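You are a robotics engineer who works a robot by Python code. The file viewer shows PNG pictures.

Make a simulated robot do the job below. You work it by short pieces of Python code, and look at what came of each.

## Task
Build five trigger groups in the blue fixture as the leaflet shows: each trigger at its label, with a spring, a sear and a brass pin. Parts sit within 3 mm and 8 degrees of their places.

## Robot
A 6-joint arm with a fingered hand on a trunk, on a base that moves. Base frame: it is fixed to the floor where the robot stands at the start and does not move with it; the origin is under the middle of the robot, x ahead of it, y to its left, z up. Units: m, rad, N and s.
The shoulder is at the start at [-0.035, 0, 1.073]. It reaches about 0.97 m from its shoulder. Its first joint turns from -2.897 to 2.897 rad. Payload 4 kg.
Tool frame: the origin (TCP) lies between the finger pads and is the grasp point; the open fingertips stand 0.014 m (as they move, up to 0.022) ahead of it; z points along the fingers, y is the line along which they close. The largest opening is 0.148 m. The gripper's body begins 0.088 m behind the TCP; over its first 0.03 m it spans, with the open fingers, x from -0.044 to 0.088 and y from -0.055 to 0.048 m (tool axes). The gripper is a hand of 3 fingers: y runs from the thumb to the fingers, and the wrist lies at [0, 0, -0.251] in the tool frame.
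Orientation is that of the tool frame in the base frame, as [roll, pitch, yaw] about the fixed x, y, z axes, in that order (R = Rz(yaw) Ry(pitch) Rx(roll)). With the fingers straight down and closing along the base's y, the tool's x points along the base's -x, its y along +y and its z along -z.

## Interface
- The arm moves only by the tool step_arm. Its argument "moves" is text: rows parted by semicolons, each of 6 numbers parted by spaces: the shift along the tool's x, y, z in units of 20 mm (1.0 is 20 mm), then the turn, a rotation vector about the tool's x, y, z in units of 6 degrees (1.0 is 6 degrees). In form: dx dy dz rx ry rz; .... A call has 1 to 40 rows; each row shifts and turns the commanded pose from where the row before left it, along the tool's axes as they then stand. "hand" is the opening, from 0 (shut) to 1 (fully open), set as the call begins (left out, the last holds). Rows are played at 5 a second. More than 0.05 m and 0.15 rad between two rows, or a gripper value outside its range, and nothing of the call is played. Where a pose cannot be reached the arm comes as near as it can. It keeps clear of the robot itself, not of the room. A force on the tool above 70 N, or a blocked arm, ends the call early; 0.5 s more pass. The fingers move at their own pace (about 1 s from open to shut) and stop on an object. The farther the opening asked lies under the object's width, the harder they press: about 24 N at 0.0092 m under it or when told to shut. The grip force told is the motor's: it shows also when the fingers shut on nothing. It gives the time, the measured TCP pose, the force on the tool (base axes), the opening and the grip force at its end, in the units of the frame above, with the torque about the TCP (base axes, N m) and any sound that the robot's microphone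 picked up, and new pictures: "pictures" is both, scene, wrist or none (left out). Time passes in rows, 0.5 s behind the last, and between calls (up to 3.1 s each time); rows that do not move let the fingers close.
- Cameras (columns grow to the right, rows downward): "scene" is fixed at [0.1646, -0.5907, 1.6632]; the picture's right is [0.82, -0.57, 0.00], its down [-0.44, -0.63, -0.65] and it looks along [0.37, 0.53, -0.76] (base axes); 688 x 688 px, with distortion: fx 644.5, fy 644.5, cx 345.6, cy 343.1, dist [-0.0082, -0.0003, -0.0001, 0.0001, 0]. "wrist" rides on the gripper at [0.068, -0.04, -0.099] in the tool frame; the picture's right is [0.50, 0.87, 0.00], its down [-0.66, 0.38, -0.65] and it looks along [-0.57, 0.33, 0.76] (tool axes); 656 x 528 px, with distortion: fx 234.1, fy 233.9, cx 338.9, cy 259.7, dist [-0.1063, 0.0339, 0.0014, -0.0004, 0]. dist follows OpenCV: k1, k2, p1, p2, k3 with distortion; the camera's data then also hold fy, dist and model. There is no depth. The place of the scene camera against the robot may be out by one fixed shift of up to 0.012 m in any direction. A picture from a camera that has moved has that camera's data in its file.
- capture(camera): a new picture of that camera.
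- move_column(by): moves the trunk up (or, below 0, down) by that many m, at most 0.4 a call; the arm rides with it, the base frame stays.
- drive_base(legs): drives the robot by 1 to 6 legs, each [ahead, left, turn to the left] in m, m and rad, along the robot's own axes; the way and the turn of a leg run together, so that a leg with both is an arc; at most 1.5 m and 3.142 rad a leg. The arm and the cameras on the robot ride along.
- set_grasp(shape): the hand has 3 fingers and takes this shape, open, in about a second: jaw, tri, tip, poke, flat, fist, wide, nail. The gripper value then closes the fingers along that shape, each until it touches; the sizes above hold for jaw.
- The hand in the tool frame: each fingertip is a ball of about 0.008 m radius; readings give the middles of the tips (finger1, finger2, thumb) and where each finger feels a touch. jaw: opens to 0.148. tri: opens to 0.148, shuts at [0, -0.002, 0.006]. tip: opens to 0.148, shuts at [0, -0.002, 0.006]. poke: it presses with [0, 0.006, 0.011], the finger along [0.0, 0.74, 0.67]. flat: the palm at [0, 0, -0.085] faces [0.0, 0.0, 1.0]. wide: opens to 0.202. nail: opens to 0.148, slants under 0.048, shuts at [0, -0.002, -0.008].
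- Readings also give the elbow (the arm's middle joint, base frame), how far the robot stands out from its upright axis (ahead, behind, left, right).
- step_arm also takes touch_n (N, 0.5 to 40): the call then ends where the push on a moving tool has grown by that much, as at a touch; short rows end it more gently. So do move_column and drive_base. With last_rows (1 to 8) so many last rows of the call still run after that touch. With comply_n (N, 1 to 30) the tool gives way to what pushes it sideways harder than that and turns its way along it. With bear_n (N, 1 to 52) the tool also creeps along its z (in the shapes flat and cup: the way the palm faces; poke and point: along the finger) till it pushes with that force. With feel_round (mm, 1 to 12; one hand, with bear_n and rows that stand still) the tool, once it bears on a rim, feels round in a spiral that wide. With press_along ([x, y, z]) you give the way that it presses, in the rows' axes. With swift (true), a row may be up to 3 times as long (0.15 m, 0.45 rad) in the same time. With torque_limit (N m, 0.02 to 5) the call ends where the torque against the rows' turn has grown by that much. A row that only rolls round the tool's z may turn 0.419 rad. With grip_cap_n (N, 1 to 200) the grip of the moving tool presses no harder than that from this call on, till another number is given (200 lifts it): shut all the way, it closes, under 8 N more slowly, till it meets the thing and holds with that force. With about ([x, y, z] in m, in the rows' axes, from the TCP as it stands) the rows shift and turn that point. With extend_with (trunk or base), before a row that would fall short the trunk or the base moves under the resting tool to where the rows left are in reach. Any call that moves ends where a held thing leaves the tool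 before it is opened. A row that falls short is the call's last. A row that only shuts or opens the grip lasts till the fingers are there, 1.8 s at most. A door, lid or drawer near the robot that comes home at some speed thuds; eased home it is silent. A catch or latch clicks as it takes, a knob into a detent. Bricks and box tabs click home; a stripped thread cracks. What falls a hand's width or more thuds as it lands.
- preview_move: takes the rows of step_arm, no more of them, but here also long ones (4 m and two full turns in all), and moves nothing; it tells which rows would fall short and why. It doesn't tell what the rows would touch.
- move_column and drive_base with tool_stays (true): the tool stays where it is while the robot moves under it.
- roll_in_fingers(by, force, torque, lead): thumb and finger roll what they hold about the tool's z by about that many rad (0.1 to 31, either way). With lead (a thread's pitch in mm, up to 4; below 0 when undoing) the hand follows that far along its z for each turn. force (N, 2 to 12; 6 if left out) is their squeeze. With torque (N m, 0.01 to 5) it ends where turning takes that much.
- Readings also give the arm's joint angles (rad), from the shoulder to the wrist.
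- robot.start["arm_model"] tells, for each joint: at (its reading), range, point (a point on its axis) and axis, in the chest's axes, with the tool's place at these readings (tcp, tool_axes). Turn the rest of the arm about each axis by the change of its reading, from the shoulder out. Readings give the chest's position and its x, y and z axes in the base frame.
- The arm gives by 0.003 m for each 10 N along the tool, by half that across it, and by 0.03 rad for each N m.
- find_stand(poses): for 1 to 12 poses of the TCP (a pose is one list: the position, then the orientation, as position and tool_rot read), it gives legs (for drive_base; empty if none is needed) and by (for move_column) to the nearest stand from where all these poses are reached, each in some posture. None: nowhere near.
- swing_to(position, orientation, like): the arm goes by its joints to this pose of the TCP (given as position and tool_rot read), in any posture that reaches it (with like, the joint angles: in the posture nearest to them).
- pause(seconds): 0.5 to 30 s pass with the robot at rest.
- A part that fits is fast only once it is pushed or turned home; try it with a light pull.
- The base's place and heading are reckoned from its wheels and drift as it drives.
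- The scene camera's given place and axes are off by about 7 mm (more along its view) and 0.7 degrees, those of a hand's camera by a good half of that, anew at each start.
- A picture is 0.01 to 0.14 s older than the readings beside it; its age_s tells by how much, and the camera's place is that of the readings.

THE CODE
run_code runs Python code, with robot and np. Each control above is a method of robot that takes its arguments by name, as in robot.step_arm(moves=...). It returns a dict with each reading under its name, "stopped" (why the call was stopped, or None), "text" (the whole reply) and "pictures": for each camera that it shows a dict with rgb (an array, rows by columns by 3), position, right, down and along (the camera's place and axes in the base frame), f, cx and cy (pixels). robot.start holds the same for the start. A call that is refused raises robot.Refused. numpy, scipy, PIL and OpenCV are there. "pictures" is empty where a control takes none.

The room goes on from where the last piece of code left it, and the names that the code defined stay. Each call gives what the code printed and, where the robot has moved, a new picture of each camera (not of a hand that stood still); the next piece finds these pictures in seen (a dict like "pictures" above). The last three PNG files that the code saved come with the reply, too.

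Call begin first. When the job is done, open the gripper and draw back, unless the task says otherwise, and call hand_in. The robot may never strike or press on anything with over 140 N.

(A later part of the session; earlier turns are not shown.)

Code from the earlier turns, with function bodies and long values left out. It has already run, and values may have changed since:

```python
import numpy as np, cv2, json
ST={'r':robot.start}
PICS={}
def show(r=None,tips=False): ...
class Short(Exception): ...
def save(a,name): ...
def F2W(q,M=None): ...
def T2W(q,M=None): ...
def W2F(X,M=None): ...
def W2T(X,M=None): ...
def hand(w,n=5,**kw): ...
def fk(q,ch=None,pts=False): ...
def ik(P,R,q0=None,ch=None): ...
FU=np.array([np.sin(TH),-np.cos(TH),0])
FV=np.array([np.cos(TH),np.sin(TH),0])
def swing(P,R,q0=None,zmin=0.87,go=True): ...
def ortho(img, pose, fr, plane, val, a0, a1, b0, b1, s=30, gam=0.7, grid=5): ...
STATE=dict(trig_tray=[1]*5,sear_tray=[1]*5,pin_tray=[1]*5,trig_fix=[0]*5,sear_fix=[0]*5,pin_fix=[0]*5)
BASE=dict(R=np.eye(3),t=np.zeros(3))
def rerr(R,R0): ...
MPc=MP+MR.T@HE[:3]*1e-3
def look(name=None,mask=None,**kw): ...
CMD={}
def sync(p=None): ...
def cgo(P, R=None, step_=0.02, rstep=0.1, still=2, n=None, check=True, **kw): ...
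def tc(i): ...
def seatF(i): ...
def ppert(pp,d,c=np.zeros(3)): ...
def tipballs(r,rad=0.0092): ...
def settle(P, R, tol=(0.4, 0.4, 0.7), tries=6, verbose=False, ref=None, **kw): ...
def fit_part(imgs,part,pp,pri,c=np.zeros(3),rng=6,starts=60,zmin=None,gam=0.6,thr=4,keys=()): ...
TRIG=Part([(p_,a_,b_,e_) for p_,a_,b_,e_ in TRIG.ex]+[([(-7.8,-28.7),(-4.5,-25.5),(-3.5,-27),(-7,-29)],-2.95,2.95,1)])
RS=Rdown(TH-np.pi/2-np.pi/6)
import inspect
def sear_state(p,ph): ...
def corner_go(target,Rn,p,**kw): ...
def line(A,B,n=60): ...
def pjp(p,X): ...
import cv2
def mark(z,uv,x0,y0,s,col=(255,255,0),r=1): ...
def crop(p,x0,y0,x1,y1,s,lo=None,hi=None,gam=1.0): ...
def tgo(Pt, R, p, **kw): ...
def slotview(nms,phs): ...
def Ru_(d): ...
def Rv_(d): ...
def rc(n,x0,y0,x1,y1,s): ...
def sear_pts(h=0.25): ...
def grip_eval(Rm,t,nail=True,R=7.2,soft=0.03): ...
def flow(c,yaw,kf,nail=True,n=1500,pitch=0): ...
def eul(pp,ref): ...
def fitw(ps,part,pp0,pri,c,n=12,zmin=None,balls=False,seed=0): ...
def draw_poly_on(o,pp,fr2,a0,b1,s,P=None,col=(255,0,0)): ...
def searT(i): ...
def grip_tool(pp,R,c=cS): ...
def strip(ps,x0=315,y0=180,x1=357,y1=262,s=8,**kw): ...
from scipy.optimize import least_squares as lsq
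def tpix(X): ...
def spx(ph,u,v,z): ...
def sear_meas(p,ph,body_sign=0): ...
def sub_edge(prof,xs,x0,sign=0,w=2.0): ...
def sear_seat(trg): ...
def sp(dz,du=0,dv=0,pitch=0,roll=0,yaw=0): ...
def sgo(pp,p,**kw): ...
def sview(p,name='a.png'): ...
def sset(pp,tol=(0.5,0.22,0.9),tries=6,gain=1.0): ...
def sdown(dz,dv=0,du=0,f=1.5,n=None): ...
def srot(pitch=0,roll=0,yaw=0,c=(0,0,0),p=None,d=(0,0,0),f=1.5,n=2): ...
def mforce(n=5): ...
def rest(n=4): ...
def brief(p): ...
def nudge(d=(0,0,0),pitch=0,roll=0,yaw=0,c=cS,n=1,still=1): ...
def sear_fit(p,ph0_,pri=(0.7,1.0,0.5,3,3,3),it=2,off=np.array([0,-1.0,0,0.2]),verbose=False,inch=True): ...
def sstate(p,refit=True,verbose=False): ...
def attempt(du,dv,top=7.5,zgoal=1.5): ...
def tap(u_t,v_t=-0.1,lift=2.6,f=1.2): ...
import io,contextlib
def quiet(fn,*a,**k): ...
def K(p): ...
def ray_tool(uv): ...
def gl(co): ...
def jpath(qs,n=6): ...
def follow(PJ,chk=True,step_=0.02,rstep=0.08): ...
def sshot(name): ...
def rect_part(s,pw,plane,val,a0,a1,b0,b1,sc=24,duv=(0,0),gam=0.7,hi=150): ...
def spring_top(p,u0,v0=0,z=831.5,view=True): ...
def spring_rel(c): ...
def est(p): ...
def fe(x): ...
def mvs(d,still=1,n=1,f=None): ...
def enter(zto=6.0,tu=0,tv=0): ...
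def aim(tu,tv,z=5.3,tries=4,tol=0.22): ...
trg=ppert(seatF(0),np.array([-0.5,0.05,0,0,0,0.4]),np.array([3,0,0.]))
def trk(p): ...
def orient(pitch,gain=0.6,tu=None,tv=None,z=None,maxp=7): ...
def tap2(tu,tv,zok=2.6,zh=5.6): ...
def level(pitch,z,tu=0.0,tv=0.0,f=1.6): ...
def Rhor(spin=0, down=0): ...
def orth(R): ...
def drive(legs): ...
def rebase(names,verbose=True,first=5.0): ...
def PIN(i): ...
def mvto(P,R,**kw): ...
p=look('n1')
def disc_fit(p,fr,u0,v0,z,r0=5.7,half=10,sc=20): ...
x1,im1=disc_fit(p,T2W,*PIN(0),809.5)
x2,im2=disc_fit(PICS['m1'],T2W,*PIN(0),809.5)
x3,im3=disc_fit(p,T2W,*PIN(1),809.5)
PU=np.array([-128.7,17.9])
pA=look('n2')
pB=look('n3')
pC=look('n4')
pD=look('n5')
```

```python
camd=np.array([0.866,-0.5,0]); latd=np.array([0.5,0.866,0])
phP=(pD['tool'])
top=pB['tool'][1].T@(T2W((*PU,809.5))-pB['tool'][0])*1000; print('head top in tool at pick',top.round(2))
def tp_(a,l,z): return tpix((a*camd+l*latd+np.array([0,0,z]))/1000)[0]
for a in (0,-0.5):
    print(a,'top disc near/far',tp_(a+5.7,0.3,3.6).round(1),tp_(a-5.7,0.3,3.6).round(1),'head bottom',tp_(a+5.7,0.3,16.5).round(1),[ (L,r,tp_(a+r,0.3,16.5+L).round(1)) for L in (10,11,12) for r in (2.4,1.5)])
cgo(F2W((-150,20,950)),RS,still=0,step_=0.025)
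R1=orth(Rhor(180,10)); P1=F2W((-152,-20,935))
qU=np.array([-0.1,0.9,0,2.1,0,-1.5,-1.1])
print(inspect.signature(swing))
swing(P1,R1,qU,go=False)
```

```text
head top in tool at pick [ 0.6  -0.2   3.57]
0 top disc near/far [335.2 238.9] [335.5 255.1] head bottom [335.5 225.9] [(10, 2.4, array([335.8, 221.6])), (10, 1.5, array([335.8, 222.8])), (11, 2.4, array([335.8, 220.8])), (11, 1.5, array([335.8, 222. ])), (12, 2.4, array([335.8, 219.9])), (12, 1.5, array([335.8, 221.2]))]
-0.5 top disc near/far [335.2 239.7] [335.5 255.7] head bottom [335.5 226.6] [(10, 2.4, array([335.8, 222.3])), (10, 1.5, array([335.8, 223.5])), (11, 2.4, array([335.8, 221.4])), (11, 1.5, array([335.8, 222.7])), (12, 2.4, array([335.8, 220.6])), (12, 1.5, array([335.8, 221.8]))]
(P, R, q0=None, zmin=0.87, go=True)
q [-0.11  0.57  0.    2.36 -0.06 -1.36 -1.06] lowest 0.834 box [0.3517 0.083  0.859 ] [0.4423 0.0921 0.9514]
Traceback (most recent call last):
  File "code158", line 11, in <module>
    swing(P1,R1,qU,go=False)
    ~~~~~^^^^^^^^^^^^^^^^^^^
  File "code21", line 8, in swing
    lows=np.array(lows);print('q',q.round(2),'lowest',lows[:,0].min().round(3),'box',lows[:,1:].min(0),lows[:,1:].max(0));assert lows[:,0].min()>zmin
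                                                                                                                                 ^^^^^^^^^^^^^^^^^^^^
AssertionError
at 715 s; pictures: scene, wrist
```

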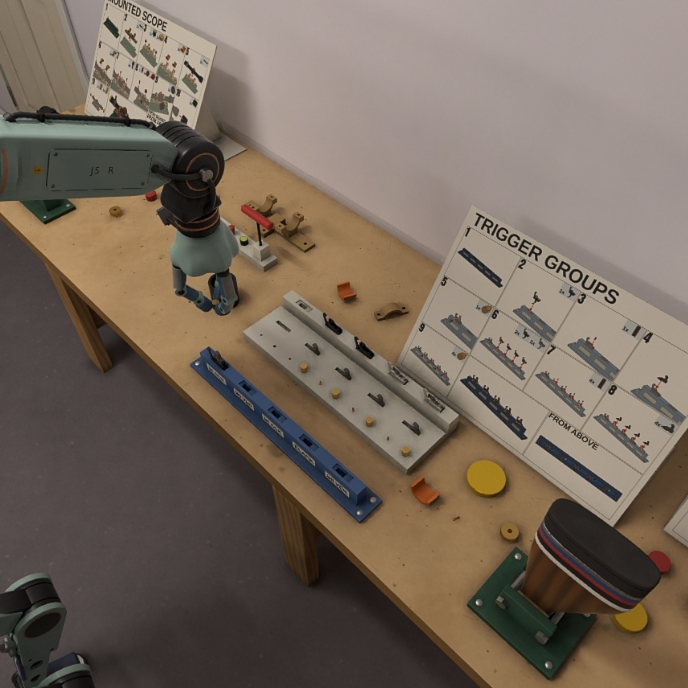

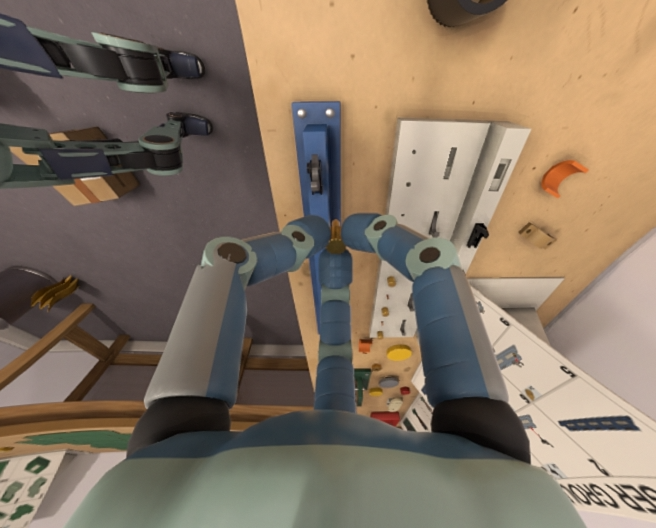

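```python
def ikq(P,R,q0):
    Pr=BASE['R'].T@(P-BASE['t']); Rr=BASE['R'].T@R
    out=ik(Pr,Rr,q0); q=out[0] if isinstance(out,tuple) else out
    return q,np.linalg.norm(fk(q)[0]-Pr)
qc=np.array(ST['r']['joint angles']); print(qc)
for spin in (180,-60):
  for down in (90,70,60,50,45,40,30,20,10,0):
    R=orth(Rhor(spin,down)); P=F2W((-152,0,965))
    q0=np.array([-0.1,0.6,0,1.6,0,0.5 if down>45 else -0.6,-1.1 if spin==180 else 1.0])
    q,e=ikq(P,R,q0); print(spin,down,q.round(2),round(e,4))
```

```text
[-0.148  0.604  0.     1.237 -0.023  1.133  0.506]
180 90 [-0.16  0.53  0.    1.33 -0.03  1.11 -1.06] 0.0
180 70 [-0.15  0.34  0.    1.72 -0.03  0.56 -1.06] 0.0
180 60 [-0.15  0.28  0.    1.89 -0.02  0.28 -1.07] 0.0
180 50 [-0.14  0.25  0.    2.03 -0.61 -0.01 -0.48] 0.0
180 45 [-0.14  0.25  0.    2.1  -0.07 -0.16 -1.02] 0.0
180 40 [-0.14  0.26  0.    2.16 -0.06 -0.31 -1.04] 0.0
180 30 [-0.13  0.3   0.    2.25 -0.05 -0.62 -1.05] 0.0
180 20 [-0.13  0.38  0.    2.31 -0.05 -0.94 -1.06] 0.0
180 10 [-0.12  0.49  0.    2.33 -0.05 -1.24 -1.06] 0.0
180 0 [-0.12  0.62  0.    2.31 -0.06 -1.53 -1.07] 0.0
-60 90 [-0.16  0.53  0.    1.33 -0.03  1.11  1.04] 0.0
-60 70 [-0.15  0.34  0.    1.72 -0.03  0.56  1.03] 0.0
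-60 60 [-0.15  0.28  0.    1.89 -0.02  0.28  1.03] 0.0
-60 50 [-0.14  0.25  0.    2.03 -0.58 -0.01  1.58] 0.0
-60 45 [-0.14  0.25  0.    2.1  -0.07 -0.16  1.07] 0.0
-60 40 [-0.14  0.26  0.    2.16 -0.05 -0.31  1.05] 0.0
-60 30 [-0.13  0.3   0.    2.25 -0.05 -0.62  1.04] 0.0
-60 20 [-0.13  0.38  0.    2.31 -0.05 -0.94  1.04] 0.0
-60 10 [-0.12  0.49  0.    2.33 -0.05 -1.24  1.03] 0.0
-60 0 [-0.12  0.62  0.    2.31 -0.06 -1.53  1.03] 0.0
at 715 s; pictures: none, as the robot has not moved
```

```python
def wswing(P,R,q0,zmin=0.88):
    Pr=BASE['R'].T@(P-BASE['t']); Rr=BASE['R'].T@R
    swing(Pr,Rr,q0,zmin=zmin); CMD['P']=P.copy(); CMD['R']=R.copy()
def to_horiz(u,spin,z=965,v=0):
    P=F2W((u,v,z))
    cgo(P,orth(Rhor(spin,75)),still=0,rstep=0.12)
    cgo(P,orth(Rhor(spin,61)),still=0)
    R=orth(Rhor(spin,39)); q,e=ikq(P,R,np.array(ST['r']['joint angles'])*np.array([1,1,1,1,0,-1,1]))
    wswing(P,R,q)
def to_down(u,spin,z=965,v=0):
    P=F2W((u,v,z))
    cgo(P,orth(Rhor(spin,39)),still=0)
    R=orth(Rhor(spin,61)); q,e=ikq(P,R,np.array(ST['r']['joint angles'])*np.array([1,1,1,1,0,-1,1]))
    wswing(P,R,q)
    cgo(P,orth(Rhor(spin,90)),still=0)
to_horiz(-152,180); show(tips=True)
R1=orth(Rhor(180,12))
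def cam_to_tcp(C,R): return C-R@MPc
P1=cam_to_tcp(F2W((-152.2,-80,829.4)),R1); print(W2F(P1))
cgo(P1+np.array([0,0,0.04]),R1,still=1)
p=look(); print(W2F(p['pose'][1]),p['q']); show(tips=True)
```

```text
q [-0.14  0.26  0.    2.16 -0.05 -0.34 -1.04] lowest 0.934 box [0.3698 0.0867 0.9594] [0.3753 0.0882 0.9652]
t 720.1 p [0.3695, 0.0873, 0.9652] rot [2.59, 0.738, 2.575] F [-0.2, -0.7, -0.7] T [0.0, -0.03, -0.01] w 0.0079 gf 5.3 stop None {'touch': [[0.0054, 0.004, 0.0062], [-0.0049, 0.0021, 0.0059], [0.0007, -0.0056, 0.0061]]}
   tips [[0.01, 0.0059, 0.0054], [-0.0098, 0.0055, 0.0059], [0.0002, -0.0126, 0.006]] q [-0.138, 0.258, 0.0, 2.166, -0.051, -0.34, -1.044]
t 720.1 p [0.3695, 0.0873, 0.9652] rot [2.59, 0.738, 2.575] F [-0.2, -0.7, -0.7] T [0.0, -0.03, -0.01] w 0.0079 gf 5.3 stop None {'touch': [[0.0054, 0.004, 0.0062], [-0.0049, 0.0021, 0.0059], [0.0007, -0.0056, 0.0061]]}
   tips [[0.01, 0.0059, 0.0054], [-0.0098, 0.0055, 0.0059], [0.0002, -0.0126, 0.006]] q [-0.138, 0.258, 0.0, 2.166, -0.051, -0.34, -1.044]
[-149.6002   33.5239  887.5399]
[-150.7357  -80.7522  867.6617] {'n': 256, 'inl': 0.81, 'd': [0.2, -0.2, -0.7, -0.1, -0.3, 0.4], 'sd': [0.68, 0.8, 0.3]}
t 721.7 p [0.4023, 0.091, 0.9282] rot [1.968, 1.01, 2.092] F [-0.7, 0.2, 0.0] T [-0.02, -0.02, 0.0] w 0.0079 gf 4.6 stop None {'touch': [[0.0052, 0.0046, 0.0062], [-0.0051, 0.0011, 0.0059], [0.0003, -0.0065, 0.0067]]}
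   tips [[0.01, 0.0059, 0.0054], [-0.0098, 0.0055, 0.0059], [0.0002, -0.0126, 0.006]] q [-0.12, 0.607, 0.0, 2.194, -0.058, -1.192, -1.058]
at 722 s; pictures: scene, wrist
```

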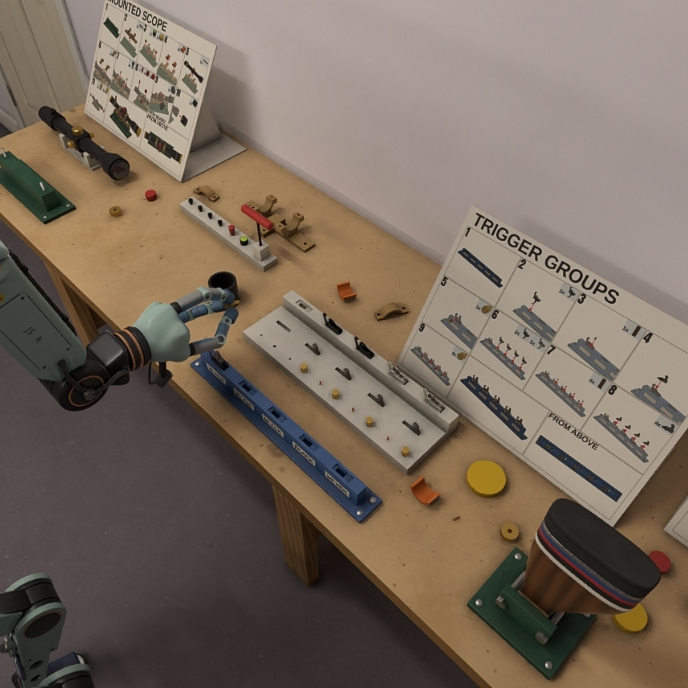

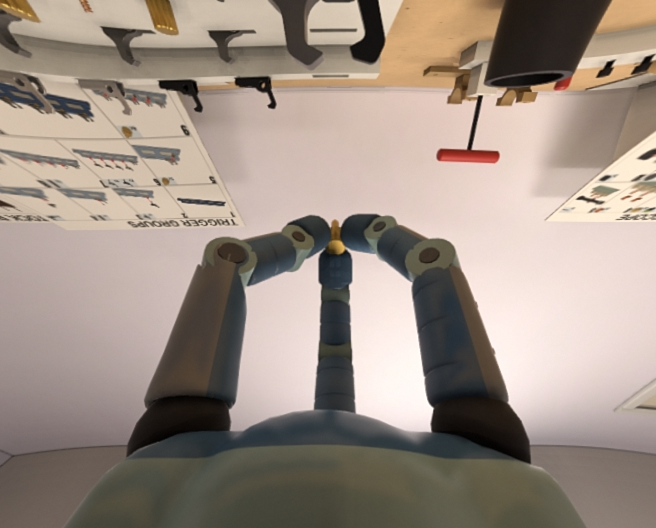

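```python
d=F2W((-152.2,-80,829.4))-p['pose'][1]
cgo(CMD['P']+d,CMD['R'],step_=0.008,still=2,touch_n=3)
p=look('o1'); print(W2F(p['pose'][1]),p['q']); show(tips=True)
save(ortho(p['rgb'],p['pose'],F2W,'v',-5.1,-170,-122,815,856,s=22,gam=0.45),'a.png')
save(ortho(p['rgb'],p['pose'],F2W,'v',-5.1,-158,-146,823,835,s=70,gam=0.45,grid=1),'b.png')
```

```text
[-152.6699  -80.0008  829.3199] {'n': 289, 'inl': 0.64, 'd': [0.2, 0.1, 0.0, -0.7, 0.4, -0.8], 'sd': [0.73, 0.65, 0.09]}
t 723.8 p [0.404, 0.0925, 0.8886] rot [1.968, 1.01, 2.092] F [0.14, -0.24, -0.46] T [-0.02, -0.02, 0.0] w 0.0079 gf 4.4 stop None {'touch': [[0.0051, 0.0041, 0.0059], [-0.0051, 0.0017, 0.006], [0.0007, -0.006, 0.0058]]}
   tips [[0.01, 0.0059, 0.0054], [-0.0098, 0.0055, 0.0059], [0.0002, -0.0126, 0.006]] q [-0.12, 0.716, 0.0, 2.157, -0.056, -1.26, -1.061]
at 724 s; pictures: scene, wrist, a.png, b.png
```

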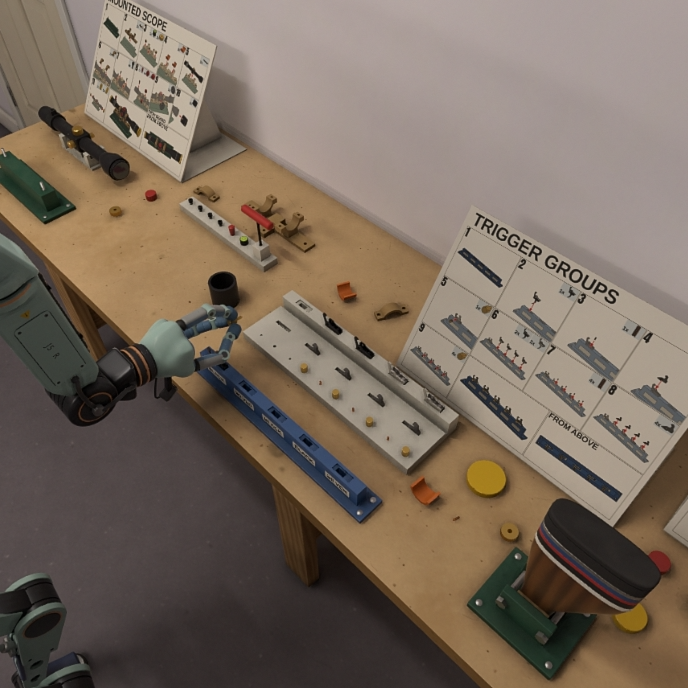

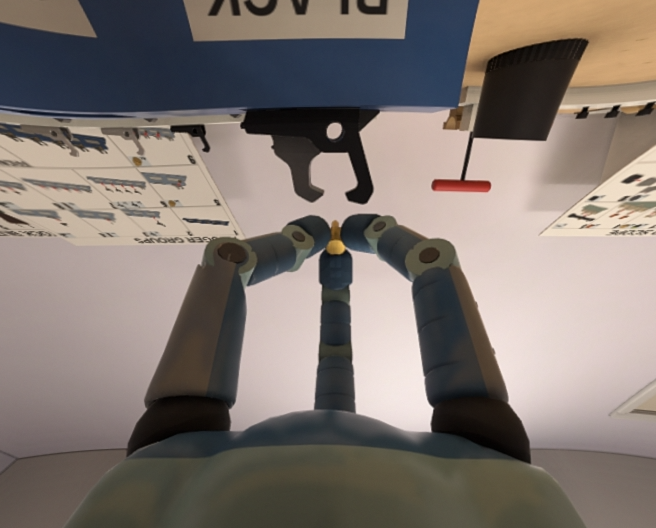

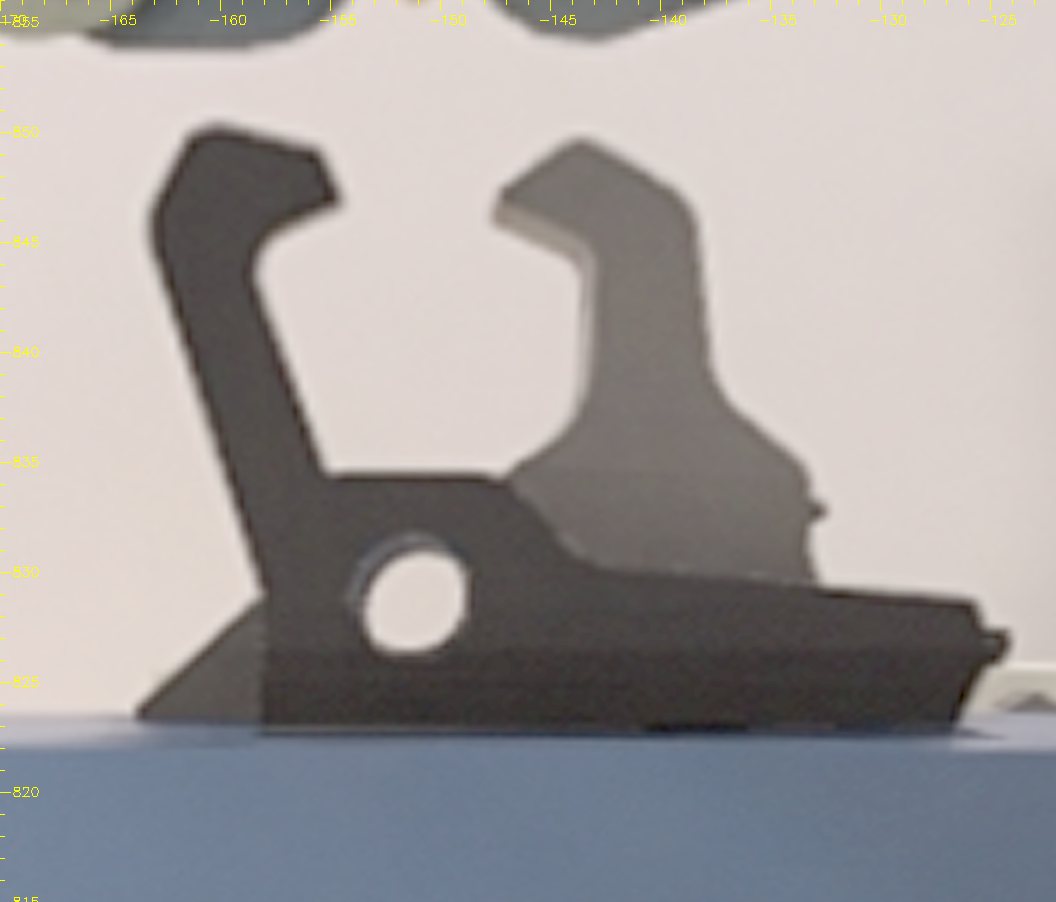

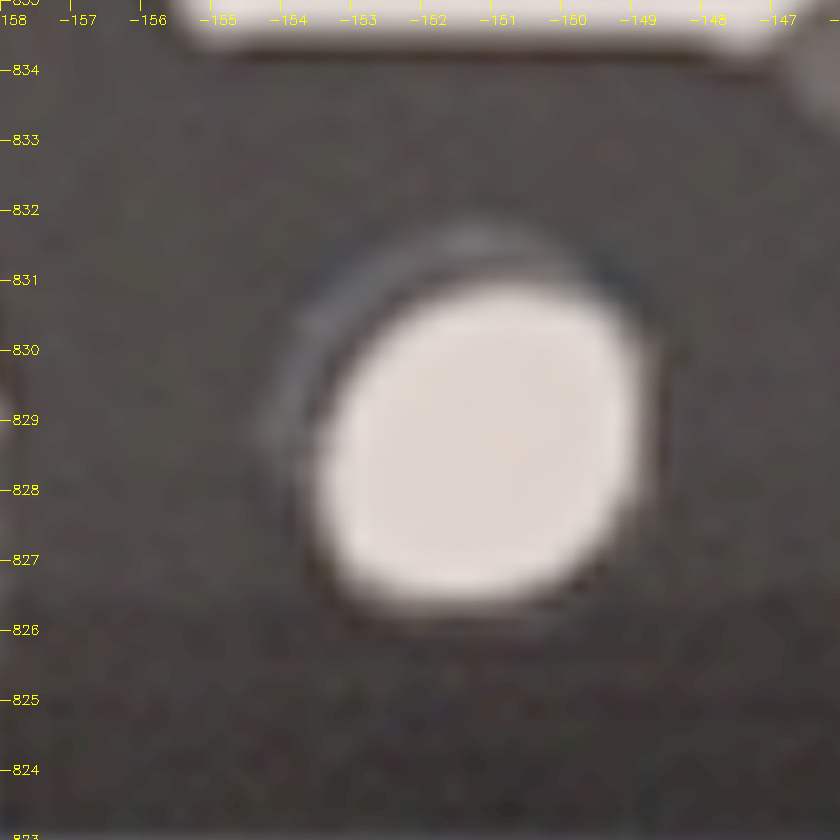

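```python
cgo(F2W((-152,-45,915)),orth(Rhor(180,6)),still=0)
for s_ in (220,260,300): cgo(F2W((-152,-45,915)),orth(Rhor(s_,3)),still=0,rstep=0.14)
RP=orth(Rhor(-60,0))
cgo(F2W((-152,-50,860)),RP,still=1)
p=look(); print(W2F(p['tool'][0]),p['q']); show(tips=True)
cgo(CMD['P']+F2W((-152,-48,829.3))-p['tool'][0],RP,step_=0.008,still=2,touch_n=3)
p=look('o2'); print(W2F(p['tool'][0]),p['q'],rerr(p['tool'][1],RP)); show(tips=True)
save(crop(p,300,180,370,262,11,gam=0.5,lo=0,hi=200),'a.png')
```

```text
[-153.1888  -49.775   858.3918] {'n': 820, 'inl': 0.76, 'd': [-1.0, 0.7, -1.0, -0.6, 0.2, -0.5], 'sd': [0.38, 0.19, 0.27]}
t 730.7 p [0.3216, 0.0812, 0.8611] rot [1.57, -1.047, 1.751] F [-0.3, 0.2, -0.1] T [0.01, 0.01, 0.02] w 0.008 gf 4.9 stop None {'touch': [[0.0055, 0.0034, 0.0062], [-0.005, 0.0019, 0.0063], [0.0009, -0.0067, 0.006]]}
   tips [[0.0103, 0.0055, 0.0058], [-0.0102, 0.0054, 0.0061], [0.0002, -0.0126, 0.006]] q [-0.105, 0.948, 0.0, 2.295, -0.08, -1.84, 1.007]
[-150.6241  -49.397   829.068 ] {'n': 634, 'inl': 0.7, 'd': [0.1, -0.2, -0.6, -1.6, -0.9, -1.1], 'sd': [0.44, 0.16, 0.22]} [ 0.5 -1.7  4.2]
t 732.4 p [0.3214, 0.0779, 0.8318] rot [1.569, -1.045, 1.751] F [0.26, -0.27, -0.68] T [-0.02, 0.02, -0.03] w 0.0082 gf 5.0 stop None {'touch': [[0.0057, 0.0031, 0.0057], [-0.0049, 0.0019, 0.0055], [0.0001, -0.006, 0.006]]}
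   tips [[0.0103, 0.0055, 0.0058], [-0.0102, 0.0054, 0.0061], [0.0002, -0.0126, 0.006]] q [-0.098, 1.033, 0.0, 2.236, -0.089, -1.864, 1.004]
at 732 s; pictures: scene, wrist, a.png
```

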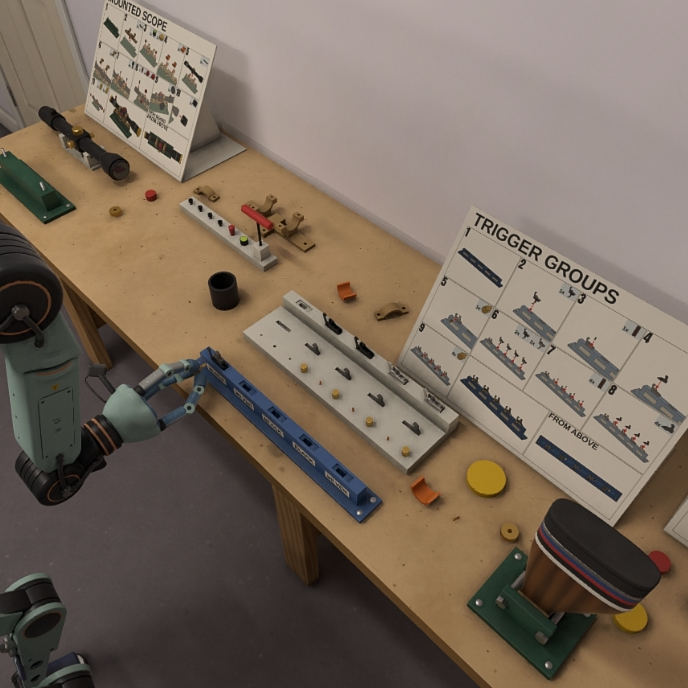

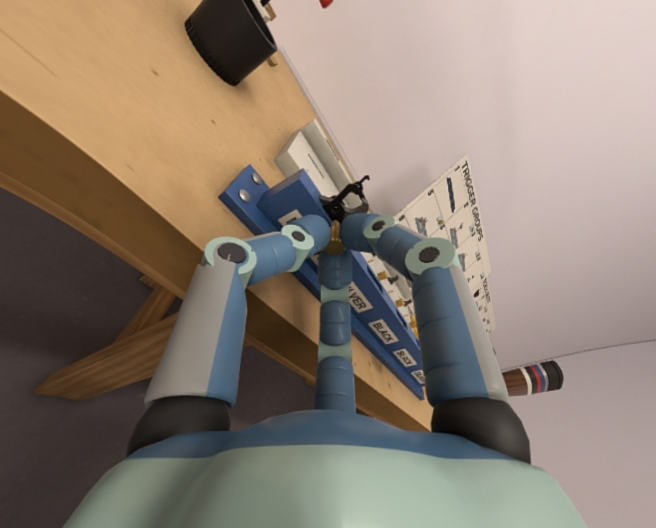

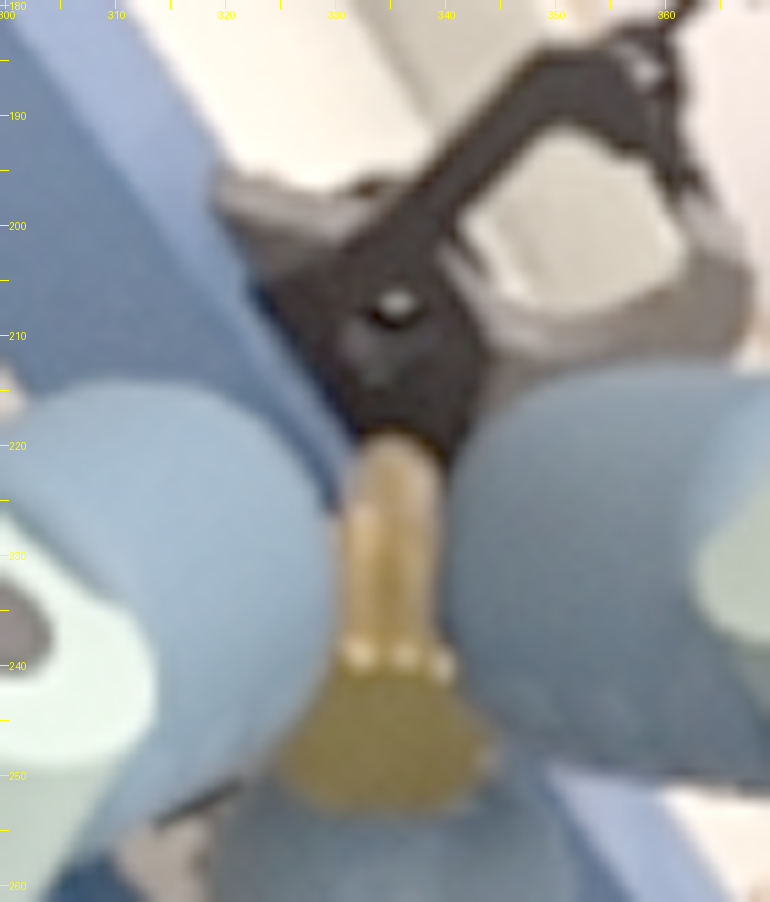

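```python
HOLE=np.array([-6.6,-5.1,6.55])
def fit_trig(p,pp0,pri=(0.7,0.25,0.25,0.4,0.4,0.6),n=6):
    rs=np.random.RandomState(0); best=None; pri=np.array(pri); T=p['tool']
    balls=[(T[1]@b+T[0],r) for b,r in tipballs(p['r'])]
    for i in range(n):
        pp,inf=fit_part([(p['rgb'],p['pose'],balls)],TRIG,ppert(pp0,rs.randn(6)*pri*0.7*(i>0),np.array([-8,0,8.])),pri,c=np.array([-8,0,8.]),rng=3,starts=8,zmin=0.5)
        if best is None or inf['sc']>best[1]['sc']: best=(pp,inf)
    return best
def pview(p,tp,x0=312,y0=188,x1=362,y1=260,s=12):
    z=crop(p,x0,y0,x1,y1,s,gam=0.5,lo=0,hi=150)
    t=np.linspace(0,6.283,24)
    C=np.array([tp[0]@(HOLE+np.array([2.8*np.cos(a),0,2.8*np.sin(a)]))/1000+tp[1] for a in t])
    z2=mark(z,pjp(p,C),x0,y0,s,r=2)
    C=np.array([tp[0]@np.array([u,-5.1,zz])/1000+tp[1] for u,zz in [(-13.2,0),(-13.2,3),(-13.1,6.2),(-15,12),(-17,18),(-18.8,23.2),(-10.6,11.8),(-12.4,16.3),(-14.1,20.8),(-6,12),(-2.9,12),(1,8)]])
    z2=mark(z2,pjp(p,C),x0,y0,s,r=2,col=(255,0,0))
    C=np.array([(PINT+np.array([2.45*np.cos(a),2.45*np.sin(a),0]))/1000 for a in t])
    z2=mark(z2,tpix(C),x0,y0,s,r=2,col=(0,255,0))
    return np.hstack([z,z2])
PINT=0.6*camd+np.array([0,0,28.5])
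tp,inf=fit_trig(p,trg); print(inf,W2F(tp[0]@HOLE/1000+tp[1]),eul(tp,seatF(0)))
tip=p['tool'][1]@PINT/1000+p['tool'][0]; print('tip',W2F(tip))
save(pview(p,tp),'a.png')
```

```text
{'d': array([ 0.59, -0.04, -0.01, -0.  ,  0.05,  0.01]), 'sd': array([0.18, 0.24, 0.14, 0.39, 0.36, 0.58]), 'sc': 122.6, 'n': 272, 'inl': 0.55} [-151.2549   -5.1311  829.0582] [0.3254 0.4651 0.0901]
tip [-151.2703  -20.8998  829.3808]
at 732 s; pictures: a.png
```

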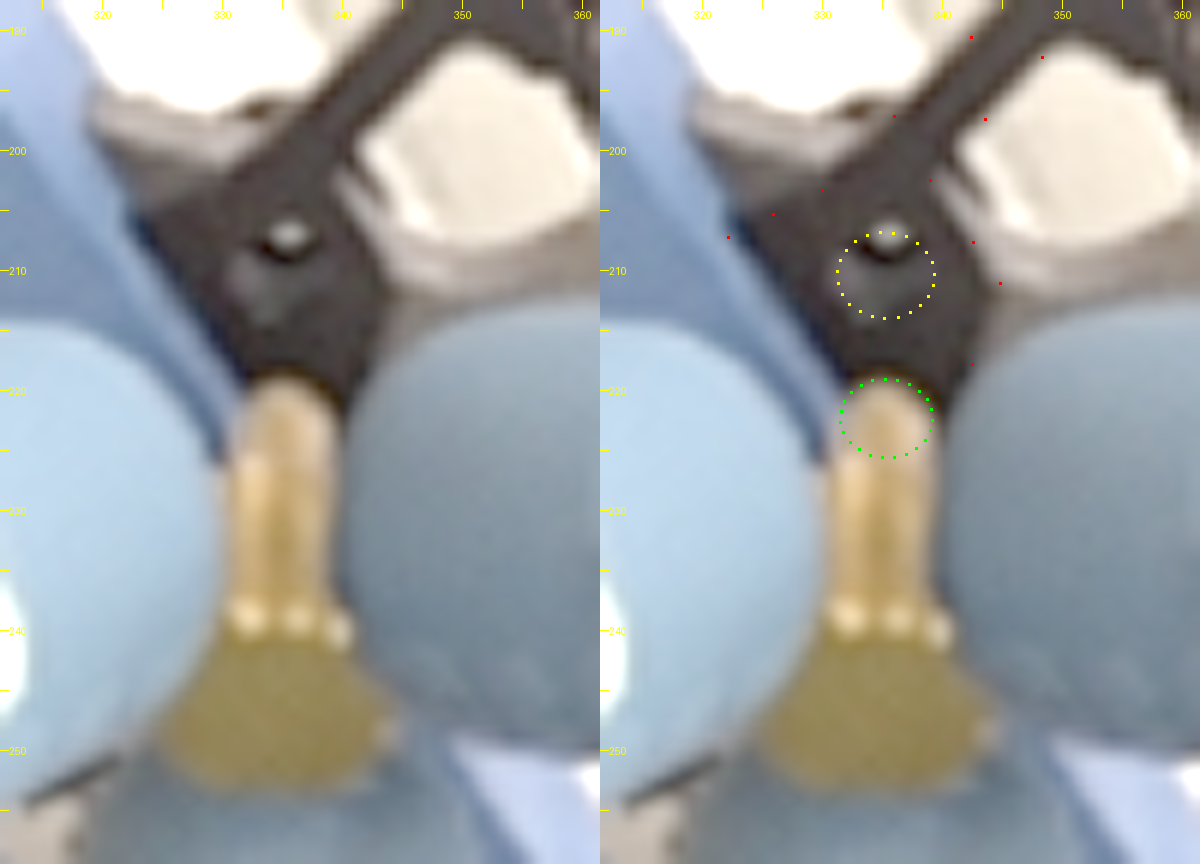

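```python
HOFF=np.array([-0.5,0,-0.17])
TP={'pp':tp}
def pin_err(p,fit=True):
    if fit:
        tp,inf=fit_trig(p,TP['pp'],pri=(0.6,0.1,0.2,0.2,0.2,0.3),n=3)
    else: tp=TP['pp']
    hole=W2F(tp[0]@HOLE/1000+tp[1])+HOFF
    tip=W2F(p['tool'][1]@PINT/1000+p['tool'][0])
    return hole-tip,tp,hole,tip
def mvF(d,still=1,n=1,f=None,**kw):
    if f is not None: kw['touch_n']=f
    buf=io.StringIO()
    try:
        with contextlib.redirect_stdout(buf): cgo(CMD['P']+(F2W(d)-F2W((0,0,0))),CMD['R'],still=still,n=n,**kw)
        ok=True
    except Short: sync(); ok=False
    if 'HEARD' in buf.getvalue() or (not ok and 'force on the tool changed' not in buf.getvalue()): print(buf.getvalue())
    return ok
def pin_aim(gap=3.0,tries=5,tol=0.25,off=(0,0)):
    for k in range(tries):
        p=look(); e,tp,hole,tip=pin_err(p); e=e+np.array([off[0],-gap,off[1]])
        print('  err',e.round(2),'hole',hole.round(2),'tip',tip.round(2))
        if abs(e[0])<tol and abs(e[2])<tol and abs(e[1])<1.0 or k==tries-1: return p,tp,e
        g=np.where(np.abs(e)<[tol*0.7,0.8,tol*0.7],0,e)*np.array([0.65,0.9,0.65])
        mvF(g,n=max(1,int(abs(g[1])/3)),f=2.0 if abs(g[1])>2 else None)
p,tp,e=pin_aim(3.0)
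save(pview(p,tp),'a.png')
```

```text
err [-0.46 12.72 -0.5 ] hole [-151.73   -5.13  828.87] tip [-151.27  -20.86  829.36]
  err [-0.21  1.2  -1.33] hole [-151.49   -5.12  828.9 ] tip [-151.28   -9.33  830.24]
  err [ 0.81  0.73 -0.14] hole [-151.74   -5.13  828.88] tip [-152.55   -8.87  829.02]
  err [ 0.07  0.43 -0.12] hole [-151.6    -5.12  828.95] tip [-151.67   -8.55  829.07]
at 735 s; pictures: scene, wrist, a.png
```

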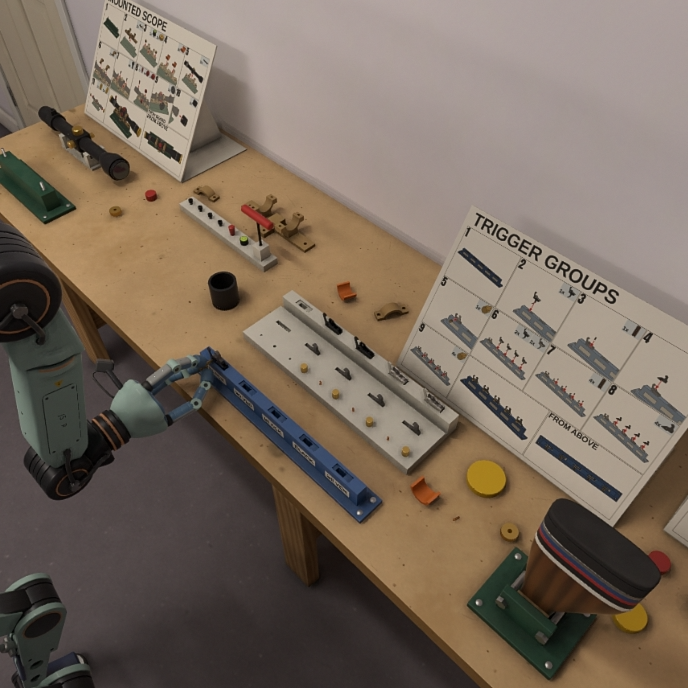

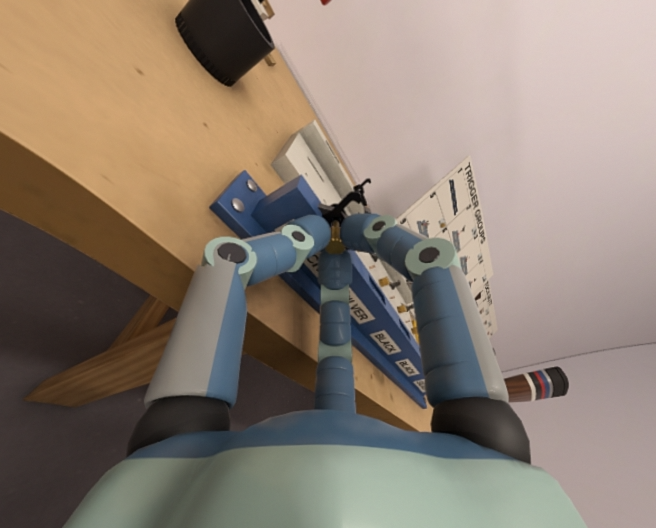

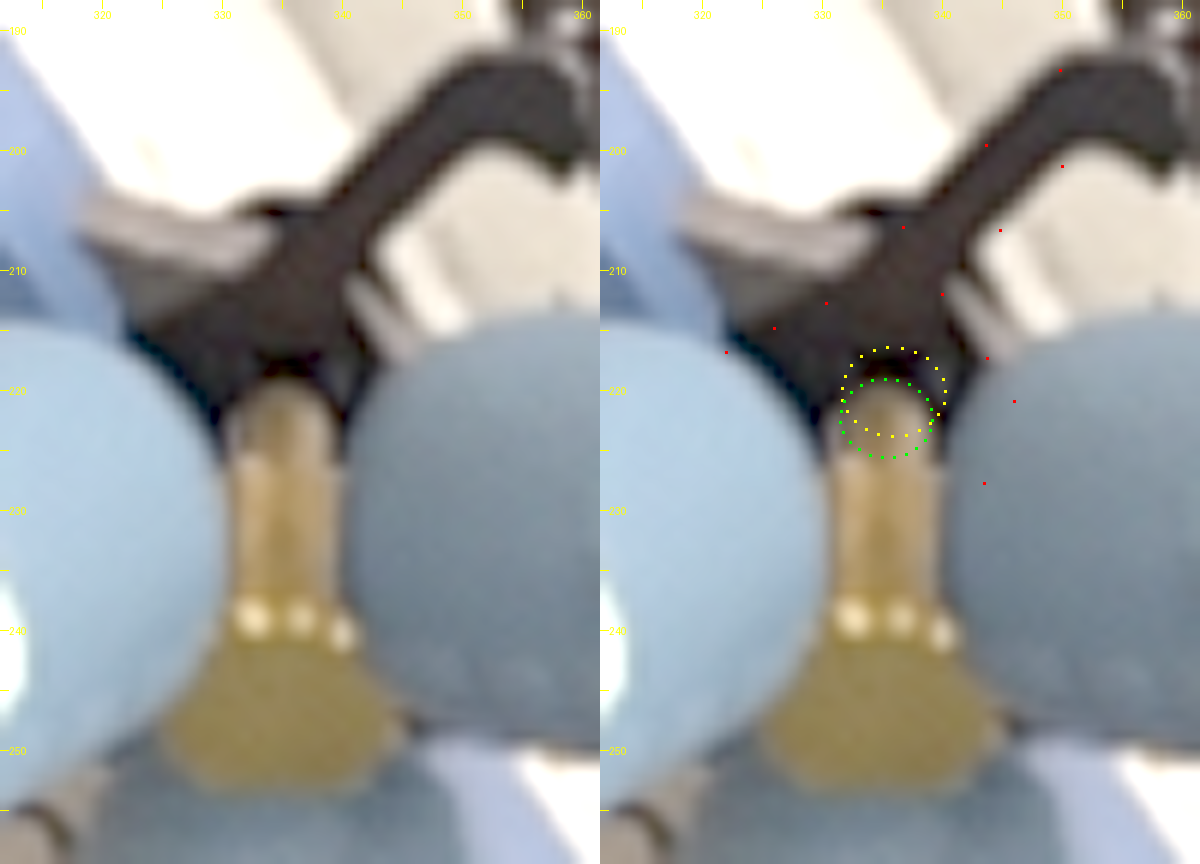

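```python
HOLEF=np.array([-151.65,-5.1,828.92])
def pin_step(dv,corr=0.5,f=2.0,off=(0,0)):
    p=look(); tip=W2F(p['tool'][1]@PINT/1000+p['tool'][0]); e=HOLEF-tip+np.array([off[0],0,off[1]])
    g=np.clip(e,-0.8,0.8)*corr*(np.abs(e)>0.15); g[1]=dv
    ok=mvF(g,still=2,n=2,f=f)
    p=look(); tip=W2F(p['tool'][1]@PINT/1000+p['tool'][0]); 
    fo=rest(2)
    print('free' if ok else 'HIT','tip-hole',(tip-HOLEF).round(2),'F',fo,'w',ST['r']['width'],np.array(ST['r'].get('touch'))[:,2])
    return ok,p,tip-HOLEF,fo
for k in range(5):
    ok,p,x,fo=pin_step(1.5)
    if not ok or fo[1]<-1.5: break
PICS['o3']=p
save(pview(p,tp),'a.png')
```

```text
free tip-hole [-0.12 -3.44  0.18] F [-0.04 -0.19 -0.32] w 0.008 [0.0057 0.0058 0.0062]
free tip-hole [ 0.46 -0.91 -0.09] F [-0.02  0.04 -0.12] w 0.008 [0.006  0.0064 0.0056]
free tip-hole [-0.62  1.46 -0.16] F [ 0.55 -0.25  0.  ] w 0.0066 [0.0055 0.0054 0.0052]
free tip-hole [-0.44  2.27  0.07] F [ 0.52 -0.68 -0.26] w 0.0073 [0.0054 0.0054 0.0054]
free tip-hole [0.34 3.22 0.08] F [ 0.23 -1.85 -0.17] w 0.0074 [0.0062 0.0058 0.0051]
at 743 s; pictures: scene, wrist, a.png
```

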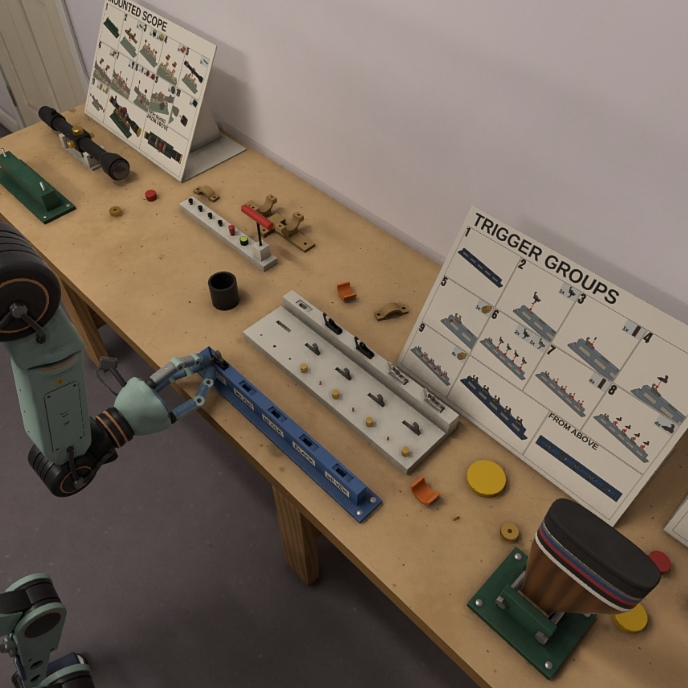

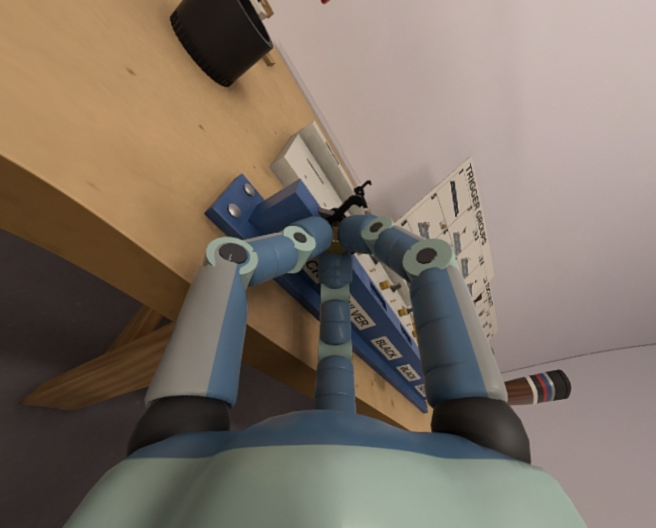

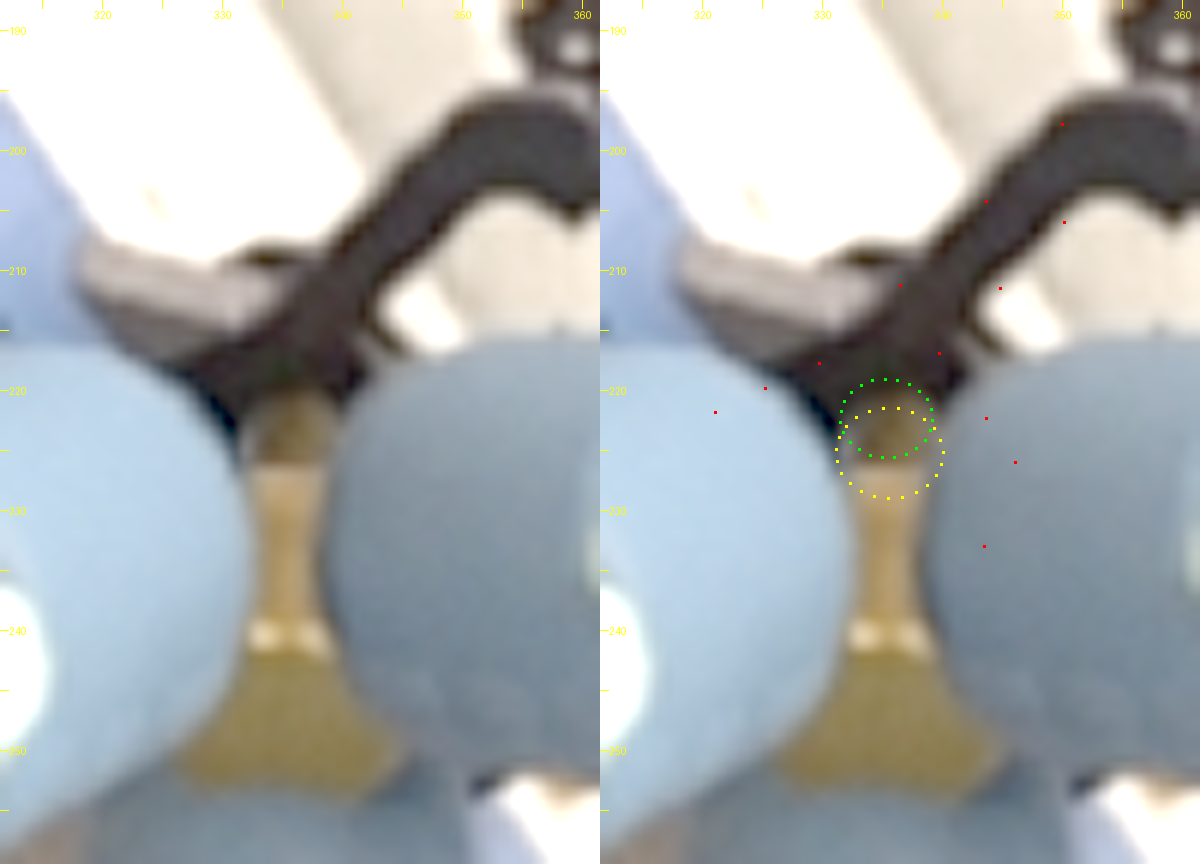

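```python
show(tips=True)
mvF((0,-6,0),still=2,n=3); show(tips=True)
p=look('o4'); e,tp2,hole,tip=pin_err(p); print('hole',hole.round(2),'tip',tip.round(2),eul(tp2,seatF(0)).round(1))
tp3,inf=fit_trig(p,tp,pri=(0.7,0.5,0.25,1.5,1.0,1.2)); print(inf,W2F(tp3[0]@HOLE/1000+tp3[1]),eul(tp3,seatF(0)).round(1))
save(pview(p,tp),'a.png')
```

```text
t 743.2 p [0.3416, 0.0816, 0.8288] rot [1.572, -1.045, 1.749] F [-1.78, -0.55, -0.17] T [-0.02, 0.01, 0.0] w 0.0074 gf 4.7 stop None {'touch': [[0.0042, 0.0033, 0.0062], [-0.0054, 0.0015, 0.0058], [0.0008, -0.0065, 0.0051]]}
   tips [[0.0092, 0.005, 0.0066], [-0.0088, 0.005, 0.0055], [-0.0003, -0.0104, 0.0048]] q [-0.101, 1.026, 0.0, 2.183, -0.082, -1.805, 1.011]
t 744.4 p [0.3365, 0.0808, 0.8297] rot [1.572, -1.045, 1.749] F [-0.13, -0.04, -0.04] T [-0.03, -0.03, 0.01] w 0.0072 gf 5.0 stop None {'touch': [[0.0054, 0.0029, 0.0058], [-0.0049, 0.0017, 0.0061], [-0.0002, -0.0057, 0.0049]]}
   tips [[0.0092, 0.005, 0.0066], [-0.0088, 0.005, 0.0055], [-0.0003, -0.0104, 0.0048]] q [-0.099, 1.028, 0.0, 2.197, -0.086, -1.819, 1.009]
hole [-151.71   -5.13  828.89] tip [-150.97   -6.16  828.77] [0.3 0.5 0.1]
{'d': array([ 0.01, -0.04, -0.04,  0.24, -0.16, -0.12]), 'sd': array([0.27, 0.45, 0.16, 1.06, 0.71, 1.08]), 'sc': 98.6, 'n': 228, 'inl': 0.54} [-151.0123   -5.0683  829.0924] [ 0.3  0.3 -1.7]
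at 744 s; pictures: scene, wrist, a.png
```

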